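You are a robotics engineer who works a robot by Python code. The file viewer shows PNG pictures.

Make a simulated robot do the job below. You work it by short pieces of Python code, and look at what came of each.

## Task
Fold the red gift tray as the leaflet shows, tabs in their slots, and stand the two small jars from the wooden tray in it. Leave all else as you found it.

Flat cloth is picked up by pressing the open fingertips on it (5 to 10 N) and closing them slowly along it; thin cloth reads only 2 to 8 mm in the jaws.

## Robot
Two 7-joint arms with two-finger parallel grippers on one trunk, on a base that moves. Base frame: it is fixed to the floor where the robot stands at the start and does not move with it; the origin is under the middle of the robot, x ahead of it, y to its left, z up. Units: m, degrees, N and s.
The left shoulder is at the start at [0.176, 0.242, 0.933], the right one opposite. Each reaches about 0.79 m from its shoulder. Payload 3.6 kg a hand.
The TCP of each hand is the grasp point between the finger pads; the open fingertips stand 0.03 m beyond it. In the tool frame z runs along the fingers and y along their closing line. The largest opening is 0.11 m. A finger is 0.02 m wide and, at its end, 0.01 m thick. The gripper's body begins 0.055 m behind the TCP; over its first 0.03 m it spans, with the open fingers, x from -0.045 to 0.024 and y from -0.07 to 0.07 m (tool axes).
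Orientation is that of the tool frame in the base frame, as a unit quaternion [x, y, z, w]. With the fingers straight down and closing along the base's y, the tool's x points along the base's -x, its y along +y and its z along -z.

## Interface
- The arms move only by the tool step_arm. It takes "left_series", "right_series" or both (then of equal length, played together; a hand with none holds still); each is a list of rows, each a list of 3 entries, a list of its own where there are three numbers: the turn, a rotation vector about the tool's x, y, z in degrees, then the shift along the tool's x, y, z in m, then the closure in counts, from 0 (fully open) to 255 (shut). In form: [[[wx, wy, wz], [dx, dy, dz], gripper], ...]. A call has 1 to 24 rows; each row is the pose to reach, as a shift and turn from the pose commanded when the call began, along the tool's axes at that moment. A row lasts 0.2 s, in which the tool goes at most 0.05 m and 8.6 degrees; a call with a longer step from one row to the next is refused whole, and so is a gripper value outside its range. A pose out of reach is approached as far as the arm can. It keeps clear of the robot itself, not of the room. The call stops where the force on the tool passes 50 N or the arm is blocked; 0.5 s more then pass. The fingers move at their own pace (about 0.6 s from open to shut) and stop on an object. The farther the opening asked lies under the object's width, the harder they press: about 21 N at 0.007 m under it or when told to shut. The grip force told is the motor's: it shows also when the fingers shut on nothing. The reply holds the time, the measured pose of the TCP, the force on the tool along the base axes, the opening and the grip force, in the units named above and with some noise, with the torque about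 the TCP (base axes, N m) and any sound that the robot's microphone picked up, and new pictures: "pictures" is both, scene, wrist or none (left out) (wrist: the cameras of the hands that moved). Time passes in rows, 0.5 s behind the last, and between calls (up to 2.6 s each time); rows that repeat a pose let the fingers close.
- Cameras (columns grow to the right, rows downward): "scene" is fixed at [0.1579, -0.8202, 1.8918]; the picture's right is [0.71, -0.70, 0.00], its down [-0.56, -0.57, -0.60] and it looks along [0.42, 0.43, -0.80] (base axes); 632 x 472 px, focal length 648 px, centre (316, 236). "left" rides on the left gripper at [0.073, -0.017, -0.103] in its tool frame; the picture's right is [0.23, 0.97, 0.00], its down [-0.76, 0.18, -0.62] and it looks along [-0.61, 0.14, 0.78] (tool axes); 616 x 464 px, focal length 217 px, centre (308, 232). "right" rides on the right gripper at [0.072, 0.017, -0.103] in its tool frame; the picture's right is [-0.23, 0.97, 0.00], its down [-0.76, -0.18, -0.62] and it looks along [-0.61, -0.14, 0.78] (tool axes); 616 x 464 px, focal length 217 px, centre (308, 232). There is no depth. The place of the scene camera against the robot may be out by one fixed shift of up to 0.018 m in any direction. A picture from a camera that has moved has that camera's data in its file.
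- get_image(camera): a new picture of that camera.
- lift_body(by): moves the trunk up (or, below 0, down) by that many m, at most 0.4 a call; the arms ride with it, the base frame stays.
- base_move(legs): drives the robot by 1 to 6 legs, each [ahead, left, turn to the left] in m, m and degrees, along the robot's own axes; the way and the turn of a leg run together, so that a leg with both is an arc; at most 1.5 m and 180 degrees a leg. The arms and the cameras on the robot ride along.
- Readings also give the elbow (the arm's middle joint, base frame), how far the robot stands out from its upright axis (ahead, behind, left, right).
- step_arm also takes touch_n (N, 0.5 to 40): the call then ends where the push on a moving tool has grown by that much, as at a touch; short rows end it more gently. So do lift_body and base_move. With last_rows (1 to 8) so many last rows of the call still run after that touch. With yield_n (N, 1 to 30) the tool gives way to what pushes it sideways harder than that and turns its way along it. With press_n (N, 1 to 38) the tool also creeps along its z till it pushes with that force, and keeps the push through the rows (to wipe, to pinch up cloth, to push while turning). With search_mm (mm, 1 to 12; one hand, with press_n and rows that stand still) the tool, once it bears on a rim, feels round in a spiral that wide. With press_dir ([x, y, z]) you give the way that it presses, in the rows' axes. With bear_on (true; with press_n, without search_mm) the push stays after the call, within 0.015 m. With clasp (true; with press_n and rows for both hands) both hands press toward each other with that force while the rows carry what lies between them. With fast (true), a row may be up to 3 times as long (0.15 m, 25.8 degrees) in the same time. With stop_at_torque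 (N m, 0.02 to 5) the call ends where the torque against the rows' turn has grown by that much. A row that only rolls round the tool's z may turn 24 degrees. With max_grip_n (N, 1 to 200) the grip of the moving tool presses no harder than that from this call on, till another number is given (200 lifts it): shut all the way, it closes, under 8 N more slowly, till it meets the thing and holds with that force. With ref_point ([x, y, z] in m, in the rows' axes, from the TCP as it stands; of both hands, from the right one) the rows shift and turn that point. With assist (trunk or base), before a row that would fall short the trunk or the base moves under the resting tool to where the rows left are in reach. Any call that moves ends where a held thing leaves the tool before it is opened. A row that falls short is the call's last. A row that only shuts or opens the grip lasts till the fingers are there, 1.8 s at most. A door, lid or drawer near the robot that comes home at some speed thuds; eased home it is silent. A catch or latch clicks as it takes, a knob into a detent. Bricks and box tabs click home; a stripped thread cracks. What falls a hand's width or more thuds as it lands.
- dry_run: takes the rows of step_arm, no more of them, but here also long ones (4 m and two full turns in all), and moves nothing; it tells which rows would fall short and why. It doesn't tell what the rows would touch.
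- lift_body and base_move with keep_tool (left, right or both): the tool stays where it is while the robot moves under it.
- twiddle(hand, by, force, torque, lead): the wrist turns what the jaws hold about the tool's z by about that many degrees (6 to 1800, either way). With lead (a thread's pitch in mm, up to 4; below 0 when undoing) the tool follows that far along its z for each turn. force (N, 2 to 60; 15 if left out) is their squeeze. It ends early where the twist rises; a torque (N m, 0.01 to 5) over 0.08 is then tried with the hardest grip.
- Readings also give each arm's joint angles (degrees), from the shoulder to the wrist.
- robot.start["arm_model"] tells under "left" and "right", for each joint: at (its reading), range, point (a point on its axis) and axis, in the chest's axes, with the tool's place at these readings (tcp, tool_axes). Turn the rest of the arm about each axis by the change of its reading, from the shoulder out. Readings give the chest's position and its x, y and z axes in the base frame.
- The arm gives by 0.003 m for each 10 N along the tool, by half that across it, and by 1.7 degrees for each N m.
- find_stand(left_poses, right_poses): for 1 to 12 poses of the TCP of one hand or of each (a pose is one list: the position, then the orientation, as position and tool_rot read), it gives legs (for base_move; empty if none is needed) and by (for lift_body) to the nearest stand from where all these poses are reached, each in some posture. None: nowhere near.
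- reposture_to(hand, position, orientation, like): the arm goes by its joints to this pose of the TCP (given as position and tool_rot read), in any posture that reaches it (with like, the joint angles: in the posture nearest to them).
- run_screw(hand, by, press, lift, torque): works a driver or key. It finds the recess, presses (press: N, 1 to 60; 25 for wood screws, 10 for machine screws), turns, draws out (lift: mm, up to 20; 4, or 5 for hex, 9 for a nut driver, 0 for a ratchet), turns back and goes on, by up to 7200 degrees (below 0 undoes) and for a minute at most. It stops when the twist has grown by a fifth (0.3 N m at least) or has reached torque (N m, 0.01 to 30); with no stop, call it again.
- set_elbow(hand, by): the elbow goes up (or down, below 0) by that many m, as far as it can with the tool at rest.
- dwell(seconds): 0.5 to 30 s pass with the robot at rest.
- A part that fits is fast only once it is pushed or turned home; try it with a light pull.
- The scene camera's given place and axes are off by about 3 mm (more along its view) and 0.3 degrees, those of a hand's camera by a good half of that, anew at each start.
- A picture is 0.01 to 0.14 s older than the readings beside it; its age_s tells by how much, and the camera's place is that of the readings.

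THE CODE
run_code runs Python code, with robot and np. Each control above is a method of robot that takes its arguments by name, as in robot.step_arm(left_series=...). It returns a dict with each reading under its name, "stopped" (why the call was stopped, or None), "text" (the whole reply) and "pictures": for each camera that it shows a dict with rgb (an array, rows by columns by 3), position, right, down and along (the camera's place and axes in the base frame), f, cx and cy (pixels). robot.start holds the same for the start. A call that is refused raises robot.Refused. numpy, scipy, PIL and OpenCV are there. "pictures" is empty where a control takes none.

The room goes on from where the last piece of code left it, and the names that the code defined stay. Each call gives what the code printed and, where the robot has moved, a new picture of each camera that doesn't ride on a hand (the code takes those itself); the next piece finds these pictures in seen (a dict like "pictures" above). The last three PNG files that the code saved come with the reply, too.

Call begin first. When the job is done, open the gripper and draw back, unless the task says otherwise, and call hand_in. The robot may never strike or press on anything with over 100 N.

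Request:
begin()

```text
The code runs in /workdir/runs/start0.
time_s: 0.0
left_position: [0.5571, 0.1901, 0.9584]
left_tool_rot: [0.0, 1.0, 0.0, 0.0]
left_force: [-0.3, 0.0, 0.1]
left_wrist_torque: [0.03, 0.01, -0.02]
left_grip_width: 0.1101
left_grasp_force: 0.0
left_joint angles: [150.6, 39.5, -96.7, 97.4, 163.7, -127.1, 104.5]
left_elbow: [0.3931, 0.418, 1.076]
right_position: [0.414, -0.195, 0.9756]
right_tool_rot: [0.001, 1.0, 0.0, 0.001]
right_force: [-0.6, 0.8, -0.1]
right_wrist_torque: [0.01, -0.04, -0.01]
right_grip_width: 0.1102
right_grasp_force: 0.0
right_joint angles: [146.9, 48.8, -73.6, 123.6, -102.9, 139.8, -148.8]
right_elbow: [0.3652, -0.4571, 1.0564]
trunk travel left (down, up): [-0.055, 0.708]
robot x, y, heading: [0.0024, 0.0011, 0.1]
stands out: [0.613, 0.27, 0.486, 0.527]
chest position: [0.1587, 0.0004, 0.9407]
chest axes: [[0.8975, 0.0, -0.441], [0.0, 1.0, 0.0], [0.441, 0.0, 0.8975]]
at 0 s; pictures: scene
```

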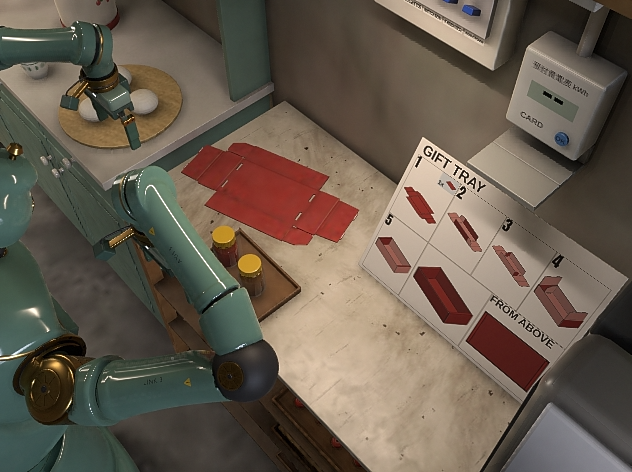

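```python
from PIL import Image
import cv2
print(robot.start.keys())
print(robot.start['arm_model'])
def save(p,name,scale=1,box=None):
    im=Image.fromarray(p['rgb'])
    if box: im=im.crop(box)
    if scale!=1: im=im.resize((int(im.width*scale),int(im.height*scale)),Image.LANCZOS)
    im.save(name)
s=robot.get_image(camera='scene')
print(s.keys())
ps=s['pictures']['scene']
print({k:v for k,v in ps.items() if k!='rgb'})
save(ps,'leaf.png',4,(350,130,632,410))
l=robot.get_image(camera='left')['pictures']['left']; save(l,'l.png',1.5)
r=robot.get_image(camera='right')['pictures']['right']; save(r,'r.png',1.5)
```

```text
dict_keys(['stopped', 'text', 'time_s', 'left_position', 'left_tool_rot', 'left_force', 'left_wrist_torque', 'left_grip_width', 'left_grasp_force', 'left_joint angles', 'left_elbow', 'right_position', 'right_tool_rot', 'right_force', 'right_wrist_torque', 'right_grip_width', 'right_grasp_force', 'right_joint angles', 'right_elbow', 'trunk travel left (down, up)', 'robot x, y, heading', 'stands out', 'chest position', 'chest axes', 'pictures', 'arm_model'])
{'left': {'at': [150.62, 39.47, -96.72, 97.4, 163.69, -127.14, 104.54], 'range': [[-66.0, 170.0], [-23.0, 147.0], [-147.0, 147.0], [2.0, 144.0], [-164.0, 164.0], [-164.0, 164.0], [-172.0, 172.0]], 'point': [[0.0192, 0.1737, 0.0], [0.0192, 0.2417, 0.0], [0.0545, 0.3012, 0.063], [0.1491, 0.4177, 0.2244], [0.1947, 0.3556, 0.2827], [0.2651, 0.1907, 0.3615], [0.2893, 0.1907, 0.3122]], 'axis': [[0.0, -1.0, 0.0], [-0.8718, 0.0, 0.4899], [-0.3781, -0.6357, -0.673], [0.8293, 0.0904, -0.5514], [-0.3592, 0.8421, -0.4023], [-0.973, 0.2167, 0.0792], [-0.4409, 0.0001, 0.8975]], 'slides': [False, False, False, False, False, False, False], 'tcp': [0.3488, 0.1907, 0.191], 'tool_axes': [[-0.8975, -0.001, -0.4409], [-0.0008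, 1.0, -0.0006], [0.4409, -0.0001, -0.8975]]}, 'right': {'at': [146.86, 48.76, -73.57, 123.64, -102.93, 139.8, -148.76], 'range': [[-66.0, 170.0], [-23.0, 147.0], [-147.0, 147.0], [2.0, 144.0], [-164.0, 164.0], [-164.0, 164.0], [-172.0, 172.0]], 'point': [[0.0192, -0.1737, 0.0], [0.0192, -0.2417, 0.0], [0.0528, -0.3121, 0.0517], [0.136, -0.4579, 0.1945], [0.1409, -0.379, 0.2501], [0.1275, -0.1943, 0.3139], [0.1517, -0.1943, 0.2645]], 'axis': [[0.0, -1.0, 0.0], [0.8378, 0.0, -0.546], [0.3599, -0.7519, 0.5523], [-0.9197, -0.1865, 0.3455], [-0.0689, 0.943, 0.3256], [-0.1824, 0.7404, -0.6469], [0.441, 0.0, -0.8975]], 'slides': [False, False, False, False, False, False, False], 'tcp': [0.2113, -0.1943, 0.1434], 'tool_axes': [[-0.8975, 0.0001, -0.4411], [0.0001, 1.0, 0.0001], [0.441, 0.0, -0.8975]]}}
dict_keys(['stopped', 'text', 'taken', 'pictures'])
{'position': array([ 0.1579, -0.8202,  1.8918]), 'right': array([ 0.715 , -0.6991,  0.    ]), 'down': array([-0.5605, -0.5732, -0.5977]), 'along': array([ 0.4179,  0.4274, -0.8017]), 'f': 648.4, 'cx': 316.0, 'cy': 236.0, 'age_s': 0.05}
at 0 s; pictures: leaf.png, l.png, r.png
```

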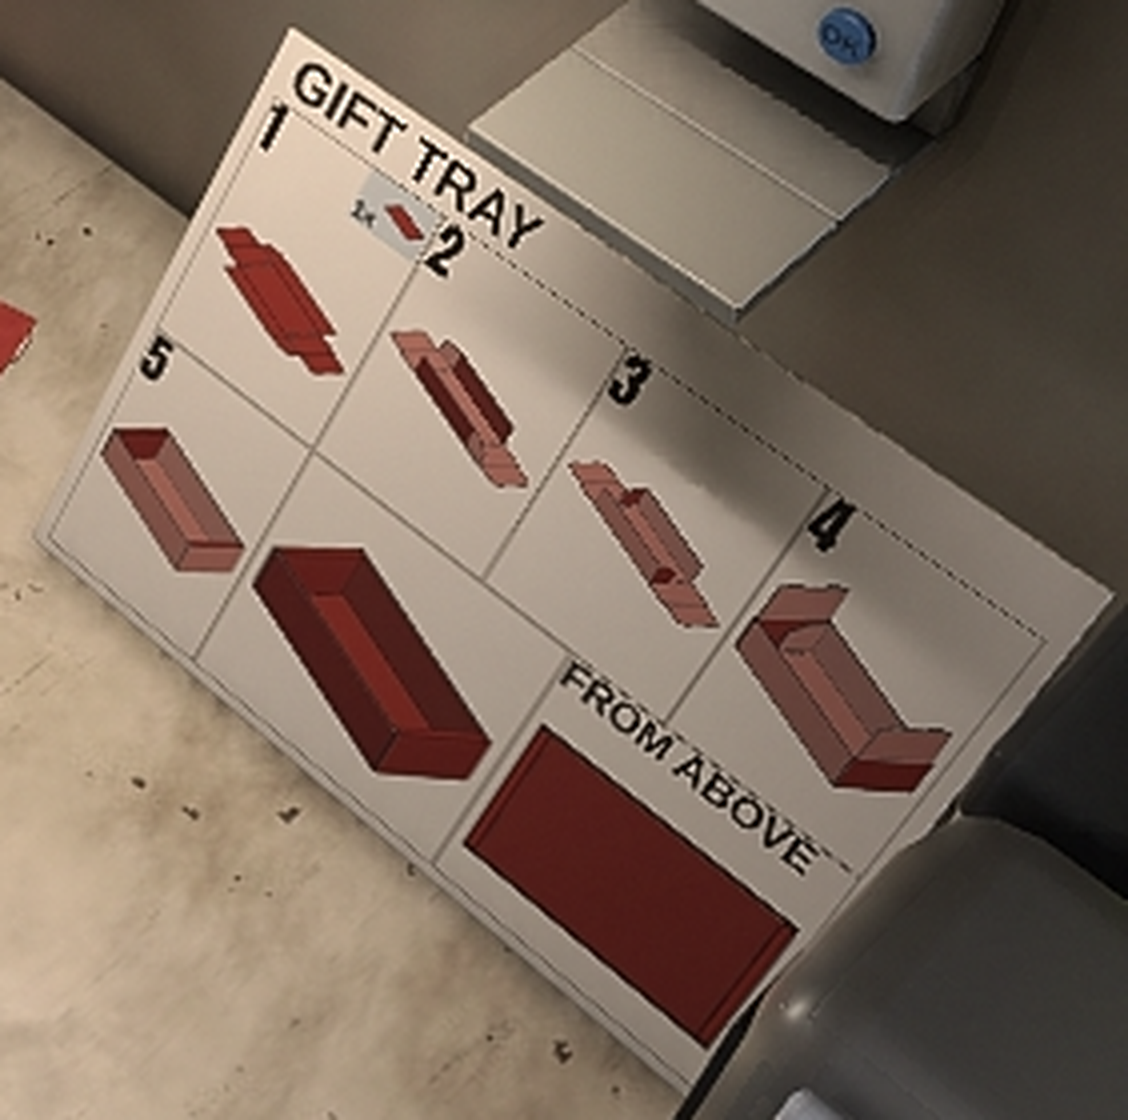

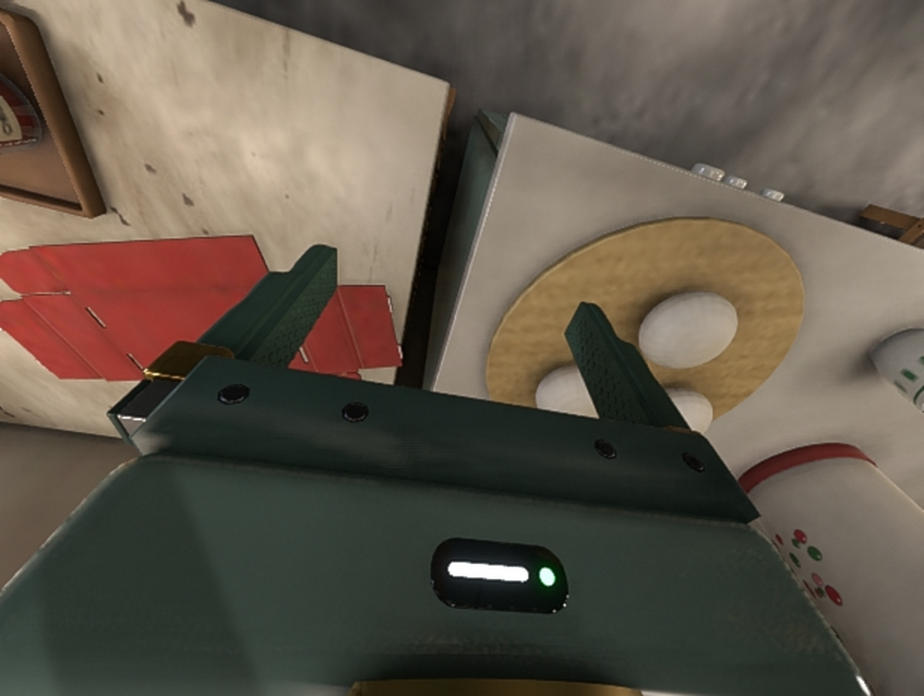

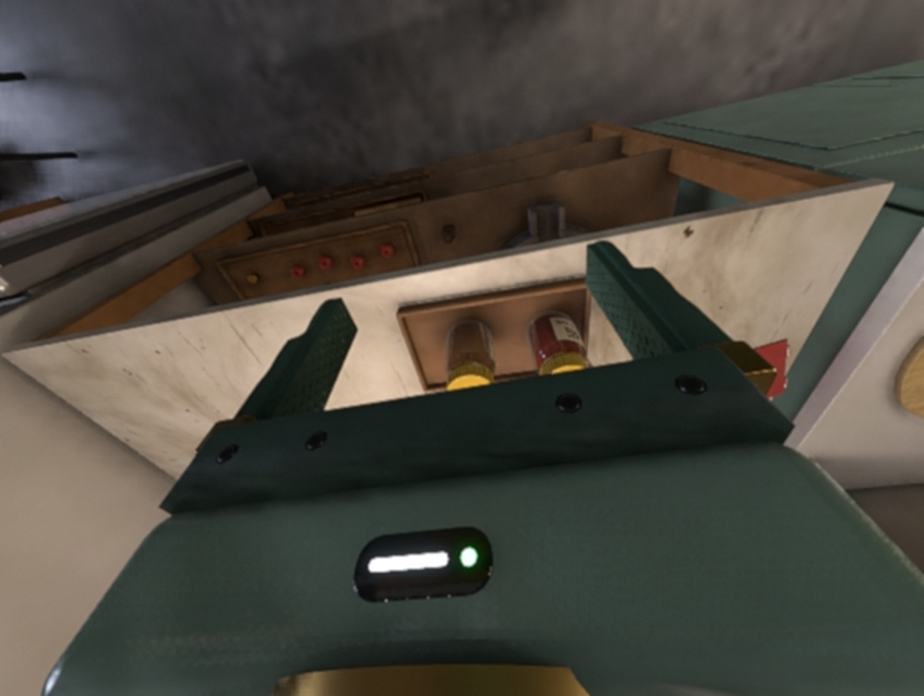

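```python
save(ps,'blank.png',6,(170,130,370,330))
def ray(p,u,v):
    d=np.array(p['along'])+np.array(p['right'])*(u-p['cx'])/p['f']+np.array(p['down'])*(v-p['cy'])/p['f']
    return np.array(p['position']),d/np.linalg.norm(d)
def onz(p,u,v,z):
    o,d=ray(p,u,v); return o+d*(z-o[2])/d[2]
def proj(p,X):
    q=np.array(X)-np.array(p['position'])
    w=q@np.array(p['along'])
    return np.array([p['cx']+p['f']*(q@np.array(p['right']))/w,p['cy']+p['f']*(q@np.array(p['down']))/w]).T
def tri(*obs):
    A=np.zeros((3,3));b=np.zeros(3)
    for p,u,v in obs:
        o,d=ray(p,u,v);M=np.eye(3)-np.outer(d,d);A+=M;b+=M@o
    X=np.linalg.solve(A,b)
    return X,[np.round(proj(p,X)-[u,v],1) for p,u,v in obs]
print(tri((ps,300,290),(r,428/1.5,390/1.5)))
print(tri((l,448/1.5,82/1.5),(r,893/1.5,183/1.5)))
print(tri((l,386/1.5,286/1.5),(ps,182,172)))
print(tri((l,253/1.5,236/1.5),(ps,206,205)))
for p in (l,r): print({k:v for k,v in p.items() if k!='rgb'})
```

```text
(array([ 0.62774979, -0.29502408,  0.77542942]), [array([ 0.6, -3.3]), array([-2.1, -2.7])])
(array([0.48329591, 0.16389439, 0.77803347]), [array([-0.3,  0.6]), array([ 0.4, -0.5])])
(array([0.65298664, 0.13451513, 0.76403038]), [array([ 0. , -0.5]), array([ 0.2, -0.3])])
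(array([0.62831791, 0.01348832, 0.7678586 ]), [array([ 0. , -0.2]), array([ 0.1, -0.1])])
{'position': array([0.4847, 0.1745, 1.0614]), 'right': array([-2.271e-01,  9.738e-01, -8.000e-04]), 'down': array([0.7627, 0.1784, 0.6216]), 'along': array([ 0.6055,  0.1406, -0.7833]), 'f': 216.7, 'cx': 308.0, 'cy': 232.0, 'age_s': 0.039}
{'position': array([ 0.3402, -0.1769,  1.0804]), 'right': array([ 2.284e-01,  9.735e-01, -7.000e-04]), 'down': array([ 0.7618, -0.1783,  0.6228]), 'along': array([ 0.6062, -0.1428, -0.7825]), 'f': 216.7, 'cx': 308.0, 'cy': 232.0, 'age_s': 0.04}
at 0 s; pictures: blank.png
```

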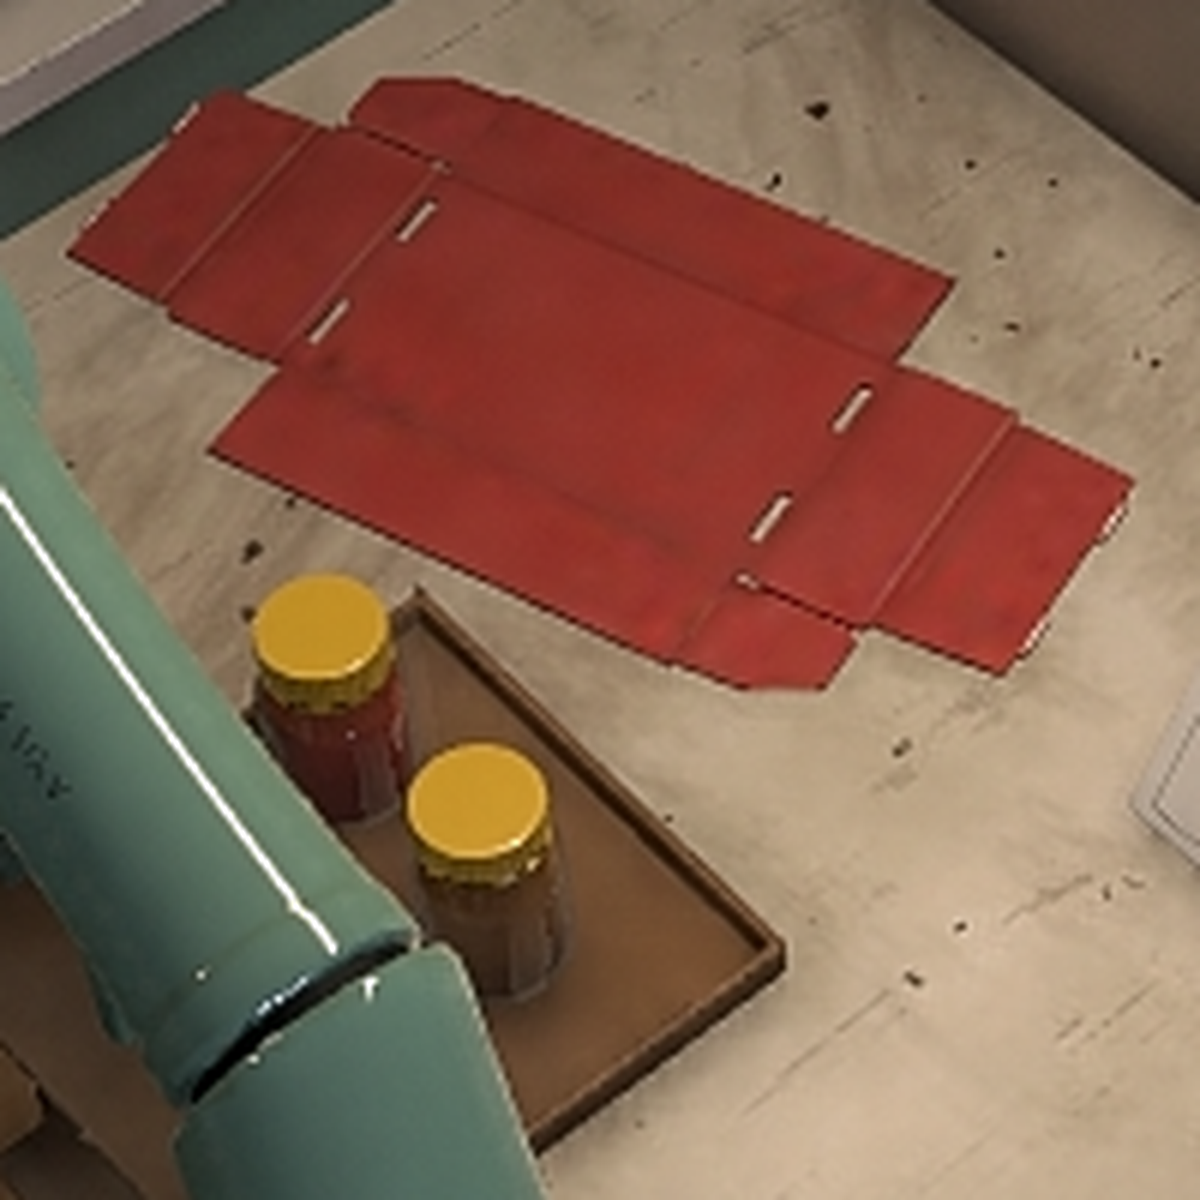

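```python
def ortho(p,z,x0,x1,y0,y1,res=0.001,grid=0.05,name=None):
    # picture: up = +x, right = -y
    xs=np.arange(x1,x0,-res); ys=np.arange(y1,y0,-res)
    X,Y=np.meshgrid(xs,ys,indexing='ij')
    P=np.stack([X,Y,np.full_like(X,z)],-1).reshape(-1,3)
    uv=proj(p,P).reshape(X.shape+(2,)).astype(np.float32)
    w=((P-np.array(p['position']))@np.array(p['along'])).reshape(X.shape)
    uv[w<=0]=-100
    im=cv2.remap(np.ascontiguousarray(p['rgb']),uv[...,0]-0.5,uv[...,1]-0.5,cv2.INTER_CUBIC)
    if grid:
        ov=im.copy()
        for x in np.arange(np.ceil(x0/grid)*grid,x1,grid):
            rr=int(round((x1-x)/res)); cv2.line(ov,(0,rr),(im.shape[1],rr),(0,255,255),1); cv2.putText(im,'%.2f'%x,(2,rr-2),0,0.4,(255,255,255),1);cv2.putText(ov,'%.2f'%x,(2,rr-2),0,0.4,(255,255,255),1)
        for y in np.arange(np.ceil(y0/grid)*grid,y1,grid):
            c=int(round((y1-y)/res)); cv2.line(ov,(c,0),(c,im.shape[0]),(0,255,255),1); cv2.putText(im,'%.2f'%y,(c+2,12),0,0.4,(255,255,255),1);cv2.putText(ov,'%.2f'%y,(c+2,12),0,0.4,(255,255,255),1)
        im=cv2.addWeighted(im,0.7,ov,0.3,0)
    if name: Image.fromarray(im).save(name)
    return im
ortho(ps,0.768,0.35,1.05,-0.95,0.3,0.001,name='o.png')
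ortho(ps,0.768,0.55,0.9,-0.3,0.2,0.0004,name='o2.png');
```

```text
at 0 s; pictures: o.png, o2.png
```

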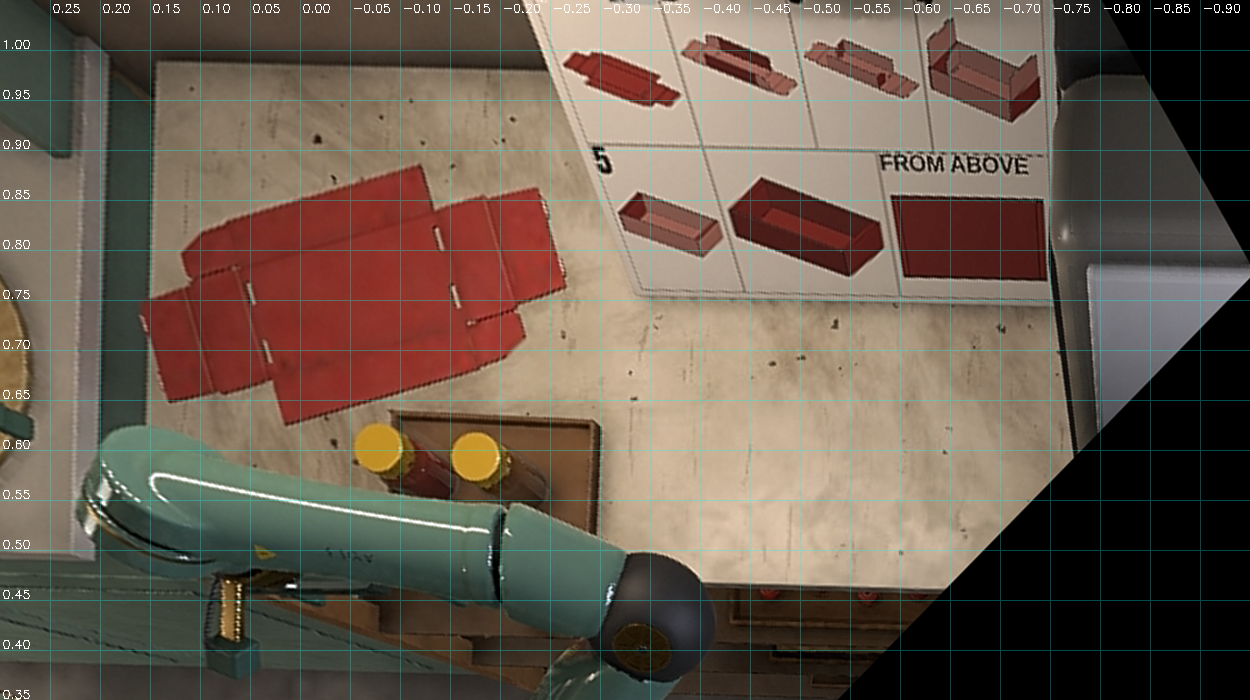

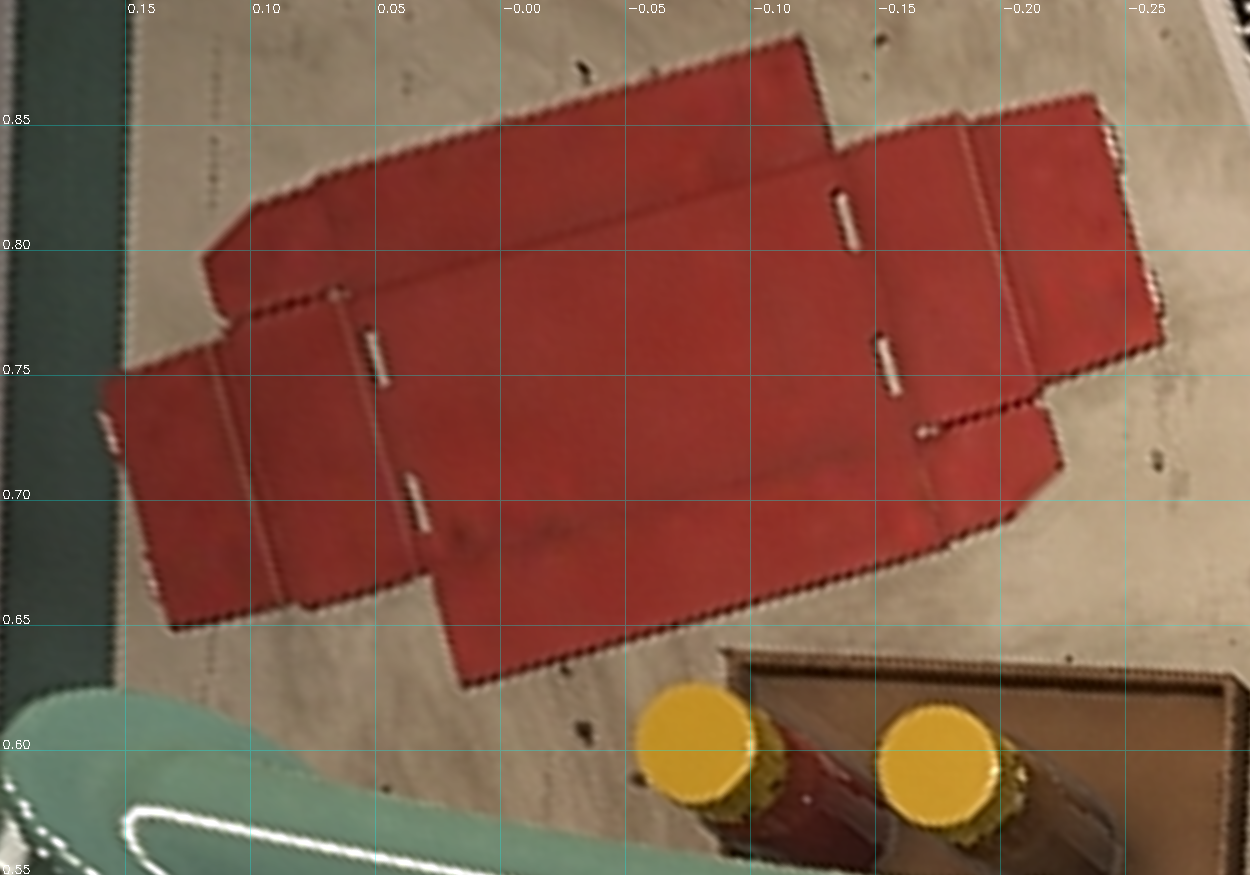

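```python
from scipy.spatial.transform import Rotation as Rot, Slerp
np.set_printoptions(precision=4,suppress=True,linewidth=160)
R0=Rot.from_quat([0,1,0,0])
ST=dict(robot.start)
GR={'left':0,'right':0}
def upd(r):
    for k,v in r.items():
        if k not in('pictures',): ST[k]=v
    return r
def pose(h): return np.array(ST[h+'_position'],float),Rot.from_quat(ST[h+'_tool_rot'])
def brief(r=None):
    r=r or ST
    s='t=%.1f stop=%s'%(r['time_s'],r.get('stopped'))
    for h in('left','right'):
        s+='\n  %s p=%s F=%s T=%s w=%.4f g=%.1f'%(h[0],np.array(r[h+'_position']),r[h+'_force'],r[h+'_wrist_torque'],r[h+'_grip_width'],r[h+'_grasp_force'])
    for ln in r['text'].split('\n'):
        if any(w in ln.lower() for w in('sound','heard','click','thud','short','micro')): s+='\n  !! '+ln
    print(s)
def rowsfor(h,poses):
    p0,r0=pose(h); out=[]
    for p,R,g in poses:
        out.append([[float(x) for x in (r0.inv()*R).as_rotvec(degrees=True)],[float(x) for x in r0.inv().apply(np.array(p)-p0)],int(round(g))])
    return out
def interp(a,b,n):
    (p0,r0,g0),(p1,r1,g1)=a,b
    rv=(r0.inv()*r1).as_rotvec()
    return [(np.array(p0)+(np.array(p1)-np.array(p0))*t,r0*Rot.from_rotvec(rv*t),g1) for t in np.arange(1,n+1)/n]
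def nsteps(a,b,step,ang):
    return max(1,int(np.ceil(np.linalg.norm(np.array(b[0])-a[0])/step-1e-9)),int(np.ceil(np.degrees((a[1].inv()*b[1]).magnitude())/ang-1e-9)))
def play(L=None,R=None,**kw):
    n=len(L or R); r=None
    for i in range(0,n,24):
        a={}
        if L: a['left_series']=rowsfor('left',L[i:i+24])
        if R: a['right_series']=rowsfor('right',R[i:i+24])
        r=upd(robot.step_arm(**a,**kw))
        if L: GR['left']=L[min(n,i+24)-1][2]
        if R: GR['right']=R[min(n,i+24)-1][2]
        if r['stopped']: break
    return r
def full(h,t):
    p,R=pose(h); t=list(t)+[None]*(3-len(t))
    return (p if t[0] is None else np.array(t[0],float), R if t[1] is None else t[1], GR[h] if t[2] is None else t[2])
def move(left=None,right=None,step=0.03,ang=7,hold=0,**kw):
    T={h:full(h,t) for h,t in(('left',left),('right',right)) if t is not None}
    n=max(nsteps(pose(h),T[h],step,ang) for h in T)
    S={h:interp(pose(h)+(GR[h],),T[h],n)+[T[h]]*hold for h in T}
    return play(S.get('left'),S.get('right'),**kw)
def pic(c): return robot.get_image(camera=c)['pictures'][c]
def ori(yaw=0,tilt=0,tdir=0):
    # yaw about z of R0; then lean so that the fingers point toward heading tdir by tilt
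    ax=np.array([np.sin(np.radians(tdir)),-np.cos(np.radians(tdir)),0])
    return Rot.from_rotvec(ax*np.radians(tilt))*Rot.from_euler('z',yaw,degrees=True)*R0
print(ori(0,30,0).apply([0,0,1]))
def P(p,R): return [list(map(float,p)),list(map(float,R.as_quat()))]
try:
    r_=robot.find_stand(left_poses=[P([0.88,-0.05,0.80],R0),P([0.7,0.1,0.8],R0),P([0.62,-0.05,0.8],R0)],right_poses=[P([0.88,-0.05,0.80],R0),P([0.8,-0.28,0.8],R0),P([0.56,-0.2,0.85],R0)])
    print(r_['text'])
except Exception as e: print(e)
```

```text
[ 0.5    0.    -0.866]
a pose must be a list of 7 entries
at 0 s; pictures: none, as the robot has not moved
```

```python
def P(p,R): return list(map(float,p))+list(map(float,R.as_quat()))
r_=robot.find_stand(left_poses=[P([0.88,-0.05,0.80],R0),P([0.7,0.1,0.8],R0),P([0.62,-0.05,0.8],R0)],right_poses=[P([0.88,-0.05,0.80],R0),P([0.8,-0.28,0.8],R0),P([0.56,-0.2,0.85],R0)])
print(r_)
ps=pic('scene'); save(ps,'s.png',2)
```

```text
{'stopped': None, 'text': 'legs: None\nby: None', 'legs': None, 'by': None, 'pictures': {}}
at 0 s; pictures: scene, s.png
```

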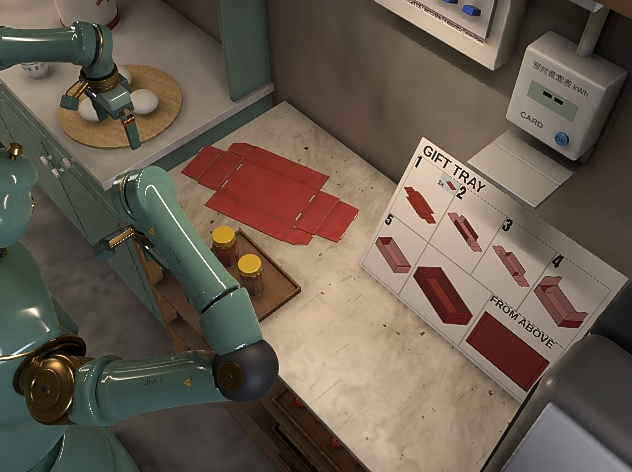

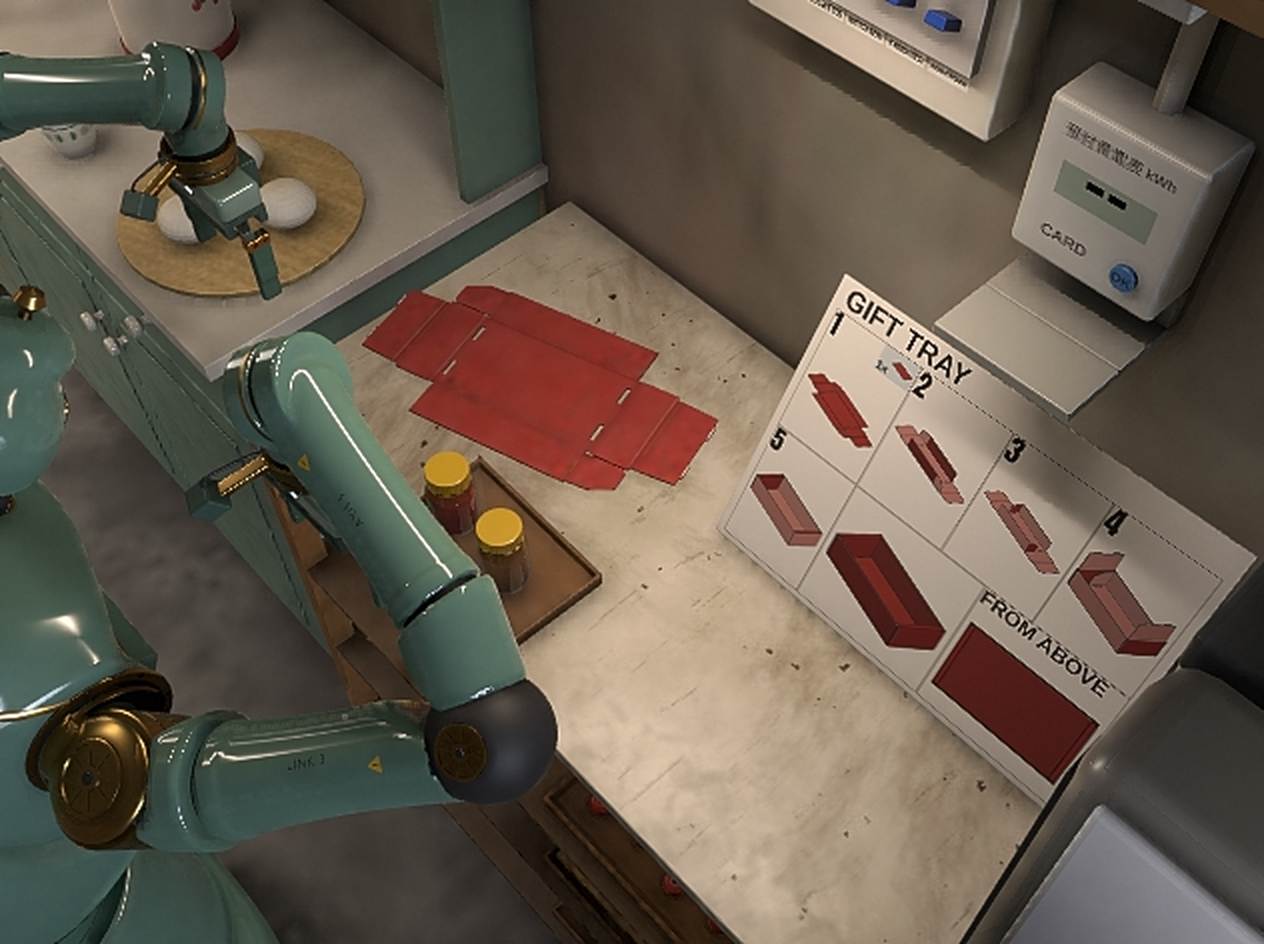

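```python
r_=move(left=([0.60,0.08,1.0],ori(0,0)))
brief(r_)
r_=move(right=([0.58,-0.45,1.03],ori(0,45,0)))
brief(r_); print(ST['left_joint angles'],ST['right_joint angles'],ST['stands out'])
l=pic('left'); r=pic('right'); save(l,'l.png',2); save(r,'r.png',2)
```

```text
t=1.1 stop=None
  l p=[0.5698 0.161  0.9674] F=[-0.4, 0.2, -0.8] T=[0.0, 0.01, -0.01] w=0.1101 g=0.1
  r p=[ 0.4135 -0.1952  0.9757] F=[0.3, -0.2, -0.4] T=[-0.01, 0.0, 0.02] w=0.1102 g=0.1
  !! left hand out of reach, approached as far as the arm can: row 2 (row 2: joint 5 at its end (1 is at the shoulder); short by 0.017 m and 0.0 degrees)
t=2.7 stop=None
  l p=[0.5697 0.1612 0.9677] F=[-0.4, 0.5, 0.9] T=[0.01, -0.01, 0.01] w=0.1101 g=0.1
  r p=[ 0.4927 -0.3164  1.0008] F=[0.3, 0.0, -0.8] T=[0.01, 0.0, -0.01] w=0.1102 g=0.1
  !! right hand out of reach, approached as far as the arm can: row 6 (row 6: joint 1, 7 at its end (1 is at the shoulder); short by 0.02 m and 3.0 degrees)
[152.1, 33.4, -98.2, 92.2, 163.8, -125.0, 103.3] [169.5, 68.0, -99.7, 119.0, -115.0, 126.5, -172.6] [0.622, 0.27, 0.458, 0.589]
at 3 s; pictures: scene, l.png, r.png
```

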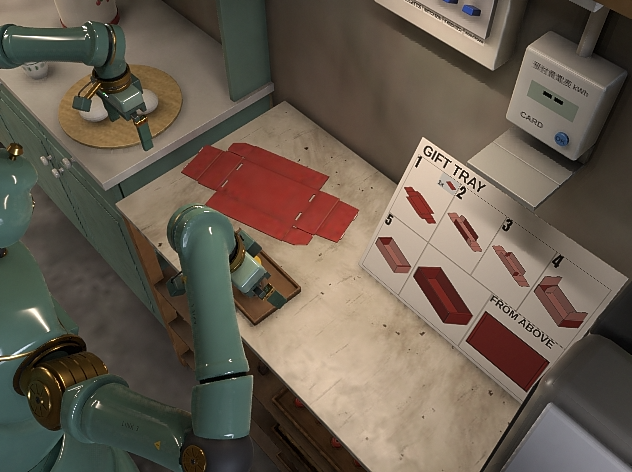

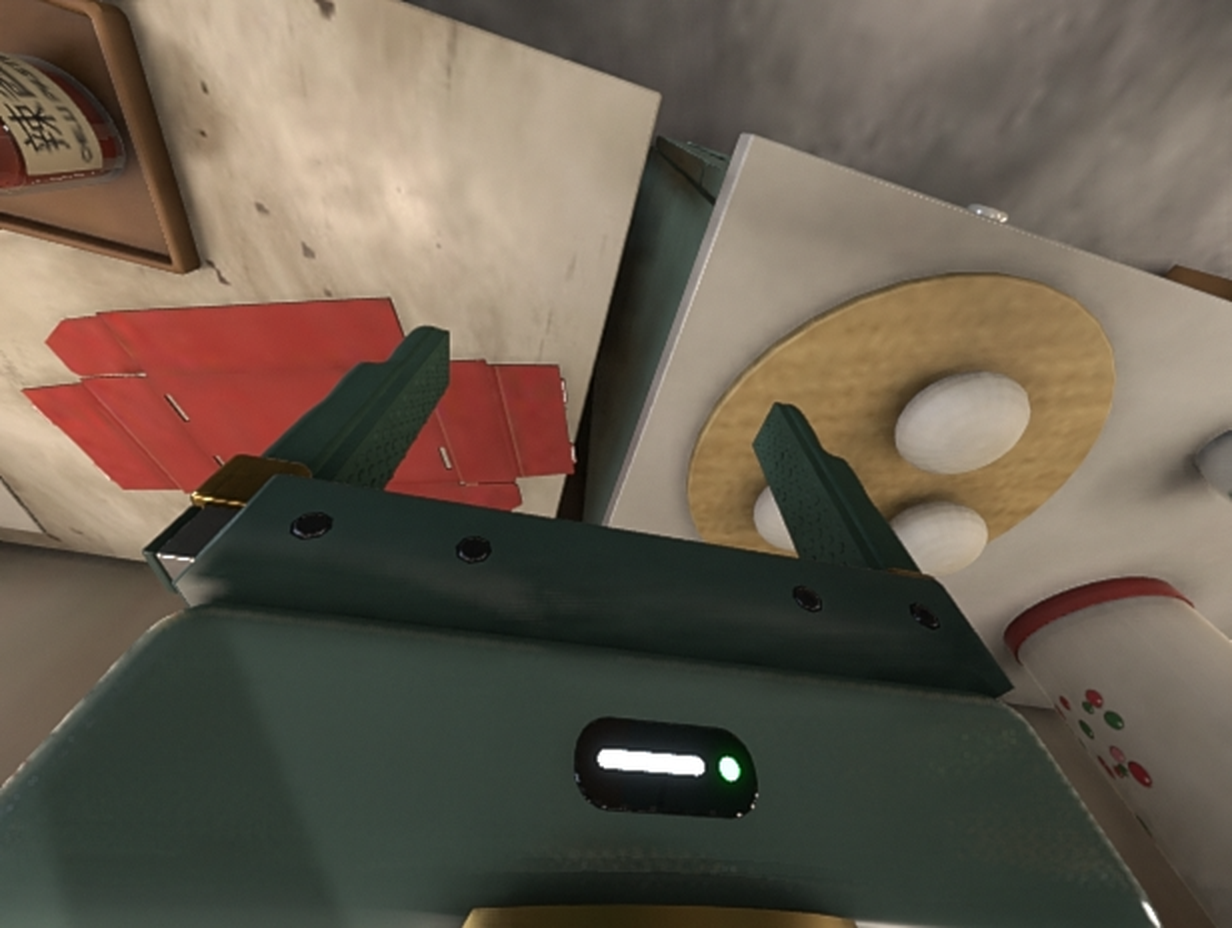

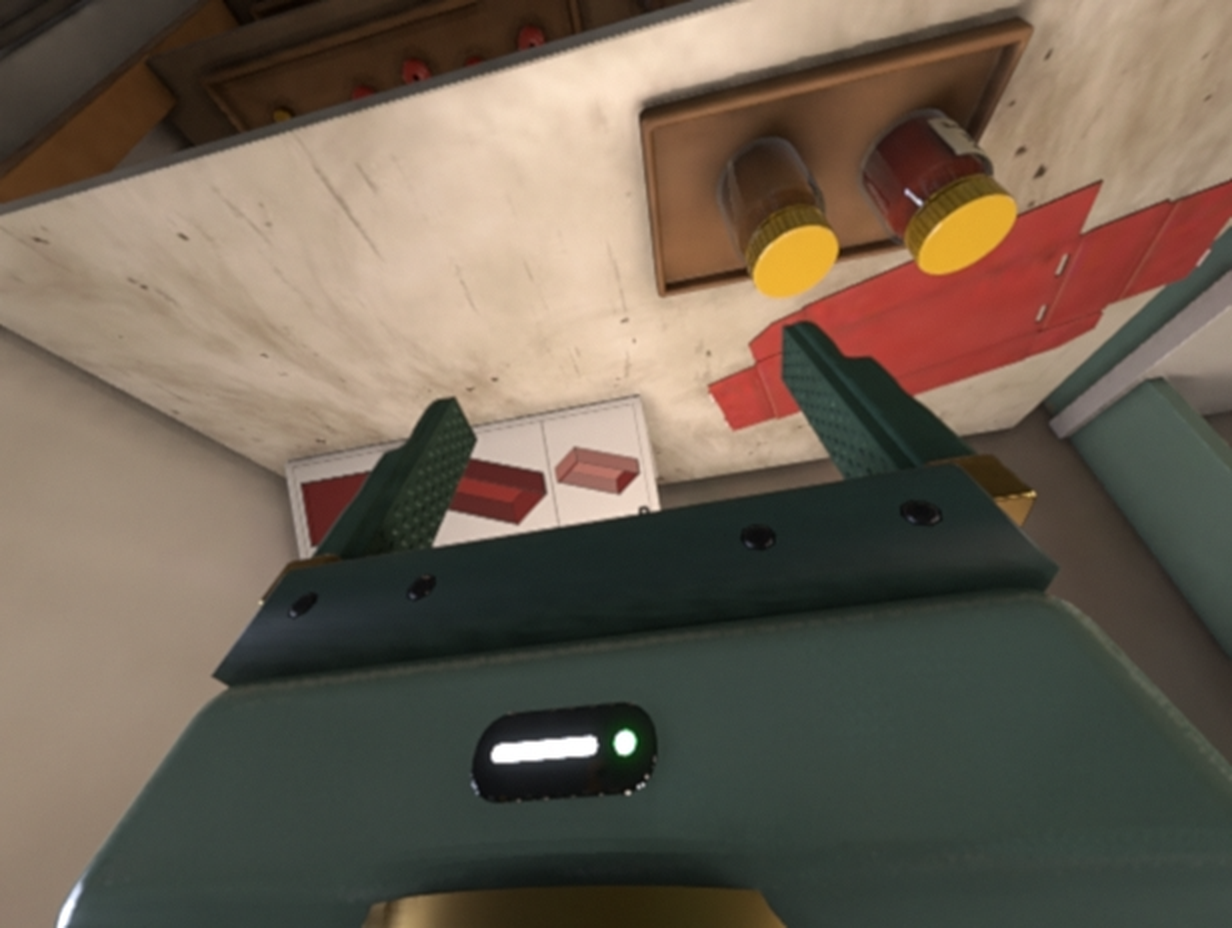

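```python
AM=robot.start['arm_model']
def rodr(a,t):
    K=np.array([[0,-a[2],a[1]],[a[2],0,-a[0]],[-a[1],a[0],0]])
    return np.eye(3)+np.sin(t)*K+(1-np.cos(t))*K@K
MD={}
for h in AM:
    m=AM[h]; ax=np.array(m['axis']); ax/=np.linalg.norm(ax,axis=1)[:,None]
    U,_,Vt=np.linalg.svd(np.array(m['tool_axes']).T)
    MD[h]=dict(at=np.array(m['at']),rng=np.array(m['range']),pt=np.array(m['point']),ax=ax,tcp=np.array(m['tcp']),R=U@Vt)
def chest():
    return np.array(ST['chest position']),np.array(ST['chest axes']).T
def fk(h,q,ch=None):
    m=MD[h]; t,R=ch or chest(); t=t.copy(); pts=[];axs=[]
    for i in range(7):
        pts.append(R@m['pt'][i]+t); axs.append(R@m['ax'][i])
        Ri=rodr(m['ax'][i],np.radians(q[i]-m['at'][i]))
        t=t+R@(m['pt'][i]-Ri@m['pt'][i]); R=R@Ri
    return R@m['tcp']+t,R@m['R'],np.array(pts),np.array(axs)
for h in MD:
    p,R,pts,axs=fk(h,ST[h+'_joint angles']); print(h,p,ST[h+'_position'],(Rot.from_matrix(R).inv()*pose(h)[1]).magnitude(),pts[3],ST[h+'_elbow'])
    print(np.degrees(np.arccos([axs[i]@axs[i+1] for i in range(6)])))
def ik(h,p,R,q0,ch=None,it=60,center=0.0):
    m=MD[h]; q=np.array(q0,float); Rm=R.as_matrix(); lo,hi=m['rng'].T
    for k in range(it):
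        pp,RR,pts,axs=fk(h,q,ch)
        e=np.r_[np.array(p)-pp,0.3*Rot.from_matrix(Rm@RR.T).as_rotvec()]
        J=np.r_[np.cross(axs,pp-pts).T,0.3*axs.T]
        Ji=J.T@np.linalg.inv(J@J.T+1e-4*np.eye(6))
        dq=Ji@e
        if center and k<it-8:
            g=np.exp(-(q-lo)/15)-np.exp(-(hi-q)/15)
            dq+=(np.eye(7)-np.linalg.pinv(J)@J)@g*center
        elif np.linalg.norm(e)<2e-4: break
        mx=np.abs(dq).max()
        if mx>0.4: dq*=0.4/mx
        q=np.clip(q+np.degrees(dq),lo,hi)
    pp,RR,pts,axs=fk(h,q,ch)
    e=np.r_[np.array(p)-pp,0.3*Rot.from_matrix(Rm@RR.T).as_rotvec()]
    return q,np.linalg.norm(e),min((q-lo).min(),(hi-q).min()),pts[3]
rng=np.random.default_rng(0)
def iks(h,p,R,ch=None,n=20):
    out=[]; lo,hi=MD[h]['rng'].T
    for i in range(n):
        q,e,mg,el=ik(h,p,R,lo+(hi-lo)*rng.uniform(0.1,0.9,7),ch,center=0.3)
        if e<1e-3 and not any(np.abs(q-o[0]).max()<15 for o in out): out.append((q,mg,el))
    return sorted(out,key=lambda o:-o[1])
import time
t=time.time()
for h,p in(('left',[0.6,0.0,0.82]),('right',[0.6,-0.15,0.82])):
  for yaw in(0,90,-90,180):
    print(h,yaw)
    for q,mg,el in iks(h,p,ori(yaw))[:4]: print('   ',q.round(0),round(mg),el.round(2))
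print(time.time()-t)
```

```text
left [0.5685 0.1606 0.9695] [0.5697, 0.1612, 0.9677] 0.0027346727731914298 [0.4027 0.3895 1.0916] [0.4007, 0.389, 1.0919]
[90.002  90.0054 89.9947 89.9978 59.987  59.9886]
right [ 0.4929 -0.316   1.0026] [0.4927, -0.3164, 1.0008] 0.00295722587611659 [ 0.2662 -0.5202  1.0448] [0.2642, -0.5194, 1.0429]
[89.9976 89.9996 89.999  89.999  59.9926 59.9877]
left 0
    [ 131.    9.  -96.   81. -110.  108. -143.] 29 [0.48 0.26 1.01]
    [ 127.    9.  -90.   81.  138. -114.  110.] 26 [0.48 0.26 0.99]
left 90
    [ 125.    9.  -88.   81. -120.  116.  -56.] 32 [0.49 0.26 0.98]
left -90
    [ 126.    9.  -90.   81. -118.  115.  124.] 32 [0.48 0.26 0.99]
    [ 123.    9.  -86.   81.  137. -119.   23.] 27 [0.49 0.26 0.97]
left 180
    [ 128.    9.  -92.   81. -115.  112.   35.] 32 [0.48 0.26 1.  ]
    [ 124.    9.  -87.   81.  137. -118.  -68.] 27 [0.49 0.26 0.98]
right 0
    [ 124.   34.  -86.   97.  138. -120.  105.] 26 [ 0.45 -0.39  0.97]
    [ 133.   34.  -99.   97. -110.  108. -152.] 20 [ 0.44 -0.39  1.01]
    [ -43.  147.   76.   97.  139. -103.   94.] 0 [ 0.44 -0.39  1.02]
right 90
    [ 124.   34.  -87.   97.  138. -119.   14.] 26 [ 0.45 -0.39  0.97]
    [ -43.  147.   76.   97.  139. -103.    4.] 0 [ 0.44 -0.39  1.02]
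    [ -42.  147.   74.   97. -103.  102.  119.] 0 [ 0.44 -0.39  1.03]
right -90
    [ 127.   34.  -91.   97. -118.  115.  -65.] 43 [ 0.45 -0.39  0.99]
    [ 153.   27. -127.   97.  146.  -84.  169.] 3 [ 0.42 -0.36  1.09]
    [ -41.  147.   74.   97. -103.  101.  -61.] 0 [ 0.44 -0.39  1.03]
right 180
    [ 131.   34.  -96.   97. -114.  111.   27.] 39 [ 0.44 -0.39  1.  ]
    [ 124.   34.  -86.   97.  138. -120.  -75.] 26 [ 0.45 -0.39  0.97]
    [ -43.  147.   76.   97.  139. -103.  -86.] 0 [ 0.44 -0.39  1.02]
    [ -42.  147.   74.   97. -103.  102.   29.] 0 [ 0.44 -0.39  1.03]
10.378341436386108
at 3 s; pictures: none, as the robot has not moved
```

```python
for i in range(2):
    r_=upd(robot.lift_body(by=0.07)); print(r_['chest position'],r_['chest axes'],r_['stands out'],r_['trunk travel left (down, up)'],r_['left_position'],r_['left_joint angles'])
print(r_['text'])
```

```text
[0.1259, -0.0011, 1.0098] [[0.9372, 0.0001, -0.3489], [0.0, 1.0, 0.0002], [0.3489, -0.0002, 0.9372]] [0.622, 0.27, 0.443, 0.582] [-0.125, 0.638] [0.5684, 0.1624, 1.0356] [150.5, 28.9, -108.9, 84.0, 163.5, -117.7, 90.6]
[0.0954, -0.0008, 1.0799] [[0.9654, 0.0001, -0.2609], [0.0, 1.0, 0.0002], [0.2609, -0.0001, 0.9654]] [0.623, 0.27, 0.425, 0.572] [-0.195, 0.568] [0.5723, 0.1616, 1.1066] [142.1, 25.1, -109.0, 74.5, 163.2, -119.8, 86.7]
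time_s: 5.6
left_position: [0.5723, 0.1616, 1.1066]
left_tool_rot: [0.001, 1.0, -0.003, 0.002]
left_force: [0.1, 0.5, 1.2]
left_wrist_torque: [0.02, 0.07, 0.0]
left_grip_width: 0.1101
left_grasp_force: 0.1
left_joint angles: [142.1, 25.1, -109.0, 74.5, 163.2, -119.8, 86.7]
left_elbow: [0.3534, 0.3452, 1.2428]
right_position: [0.4964, -0.316, 1.139]
right_tool_rot: [0.002, 0.982, 0.0, 0.187]
right_force: [-0.6, 0.1, 0.4]
right_wrist_torque: [0.01, 0.03, 0.04]
right_grip_width: 0.1102
right_grasp_force: 0.1
right_joint angles: [157.4, 60.7, -108.5, 107.8, -111.5, 114.9, -172.7]
right_elbow: [0.2281, -0.4989, 1.208]
trunk travel left (down, up): [-0.195, 0.568]
robot x, y, heading: [0.0025, 0.0011, 0.1]
stands out: [0.623, 0.27, 0.425, 0.572]
chest position: [0.0954, -0.0008, 1.0799]
chest axes: [[0.9654, 0.0001, -0.2609], [0.0, 1.0, 0.0002], [0.2609, -0.0001, 0.9654]]
at 6 s; pictures: scene
```

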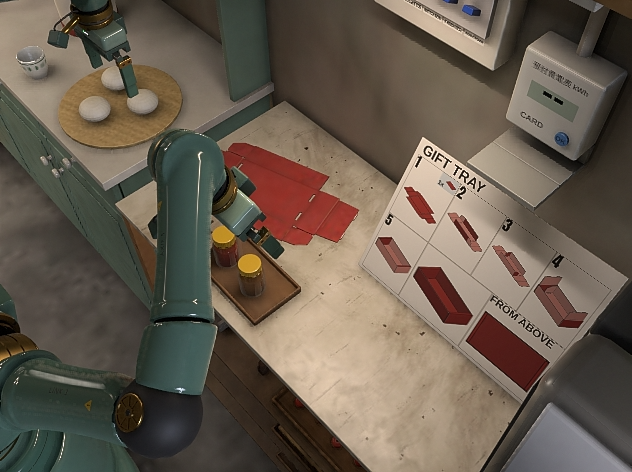

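```python
r_=move(right=([0.42,-0.3,1.05],ori(30)))
brief(r_)
r_=move(right=(None,ori(110)),ang=8)
r_=move(right=(None,ori(180)),ang=8)
brief(r_); print(ST['right_joint angles'])
r=pic('right'); save(r,'r.png',2)
```

```text
t=7.0 stop=None
  l p=[0.57   0.1608 1.1077] F=[0.0, 0.4, -1.2] T=[-0.01, 0.0, 0.01] w=0.1101 g=0.1
  r p=[ 0.4825 -0.315   1.1313] F=[-0.6, 0.6, 0.3] T=[0.01, 0.03, -0.01] w=0.1102 g=0.0
  !! right hand out of reach, approached as far as the arm can: row 1 (row 1: joint 1, 7 at its end (1 is at the shoulder); short by 0.005 m and 2.0 degrees)
t=8.2 stop=None
  l p=[0.5701 0.1608 1.1077] F=[0.5, 0.1, -0.1] T=[0.03, 0.03, -0.02] w=0.1101 g=0.1
  r p=[ 0.4839 -0.3121  1.1302] F=[-0.3, 0.0, 0.4] T=[-0.03, 0.01, -0.01] w=0.1102 g=0.1
  !! right hand out of reach, approached as far as the arm can: row 1 (row 1: joint 1, 7 at its end (1 is at the shoulder); short by 0.001 m and 7.0 degrees)
[168.4, 59.3, -123.4, 110.6, -101.8, 105.9, -172.6]
at 8 s; pictures: scene, r.png
```

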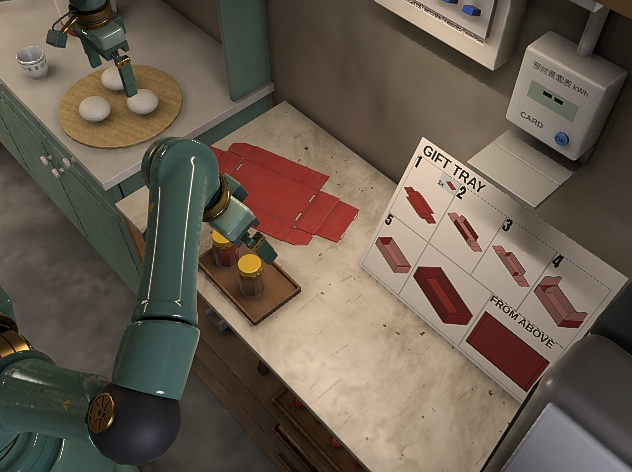

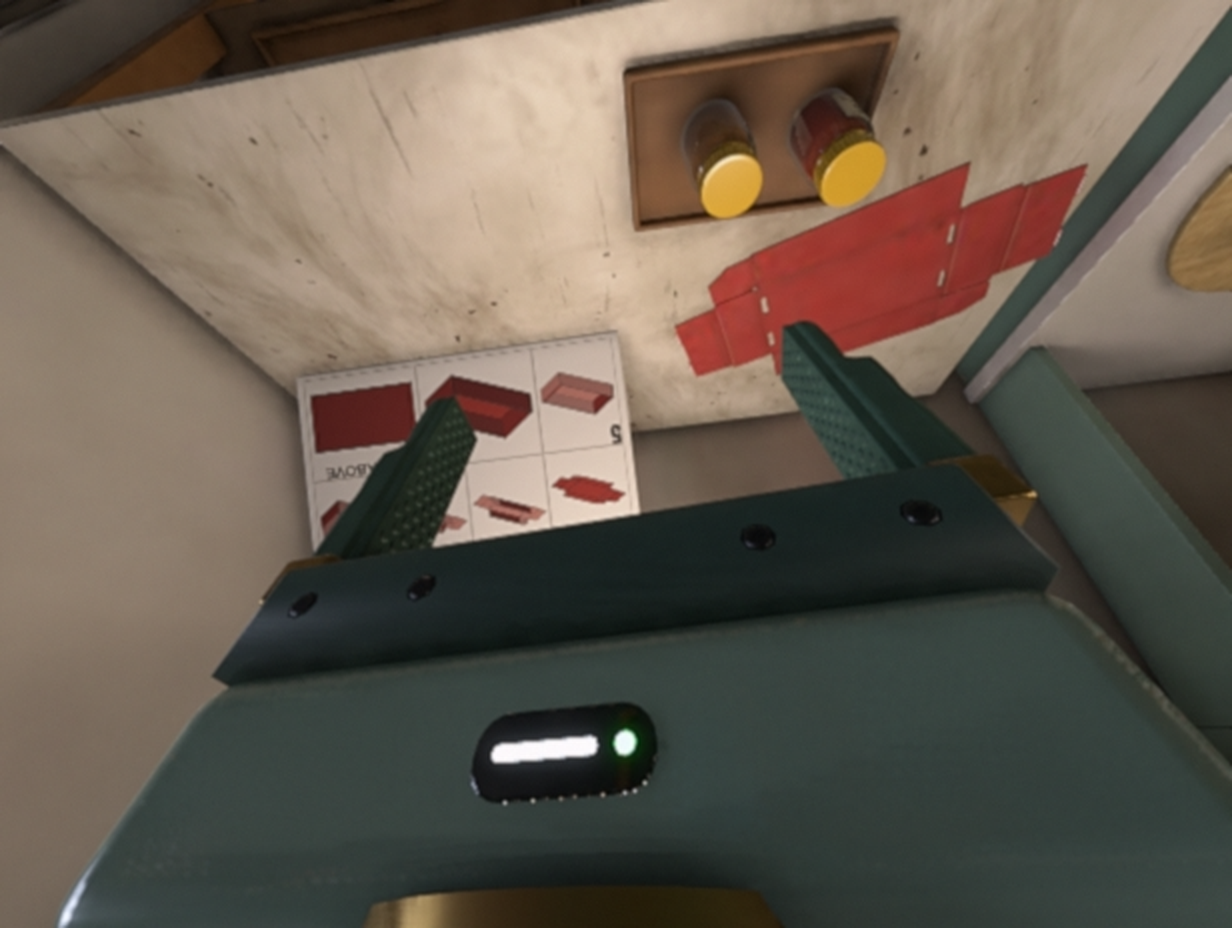

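```python
def short(r): return 'out of reach' in r['text'] or 'short by' in r['text']
def play(L=None,R=None,**kw):
    n=len(L or R); r=None
    for i in range(0,n,24):
        a={}
        if L: a['left_series']=rowsfor('left',L[i:i+24])
        if R: a['right_series']=rowsfor('right',R[i:i+24])
        r=upd(robot.step_arm(**a,**kw))
        if L: GR['left']=L[min(n,i+24)-1][2]
        if R: GR['right']=R[min(n,i+24)-1][2]
        if r['stopped'] or short(r): break
    return r
r_=move(right=([0.45,-0.3,1.05],ori(-90)),ang=8)
brief(r_)
r_=move(right=(None,ori(-179)),ang=8)
brief(r_); print(ST['right_joint angles'])
r=pic('right'); save(r,'r.png',2)
```

```text
t=11.0 stop=None
  l p=[0.5702 0.1607 1.1077] F=[0.1, -0.4, 0.3] T=[0.03, 0.02, 0.0] w=0.1101 g=0.0
  r p=[ 0.4485 -0.3008  1.0494] F=[-0.6, 0.4, 0.2] T=[0.0, 0.0, 0.02] w=0.1102 g=0.0
t=13.7 stop=None
  l p=[0.5702 0.1607 1.1077] F=[-0.2, 0.4, -0.7] T=[0.0, 0.05, 0.0] w=0.1101 g=0.1
  r p=[ 0.4491 -0.3011  1.0494] F=[-0.3, 1.4, -0.3] T=[0.02, 0.02, 0.01] w=0.1102 g=0.1
[135.4, 62.6, -94.9, 113.2, -116.2, 131.9, 3.4]
at 14 s; pictures: scene, r.png
```

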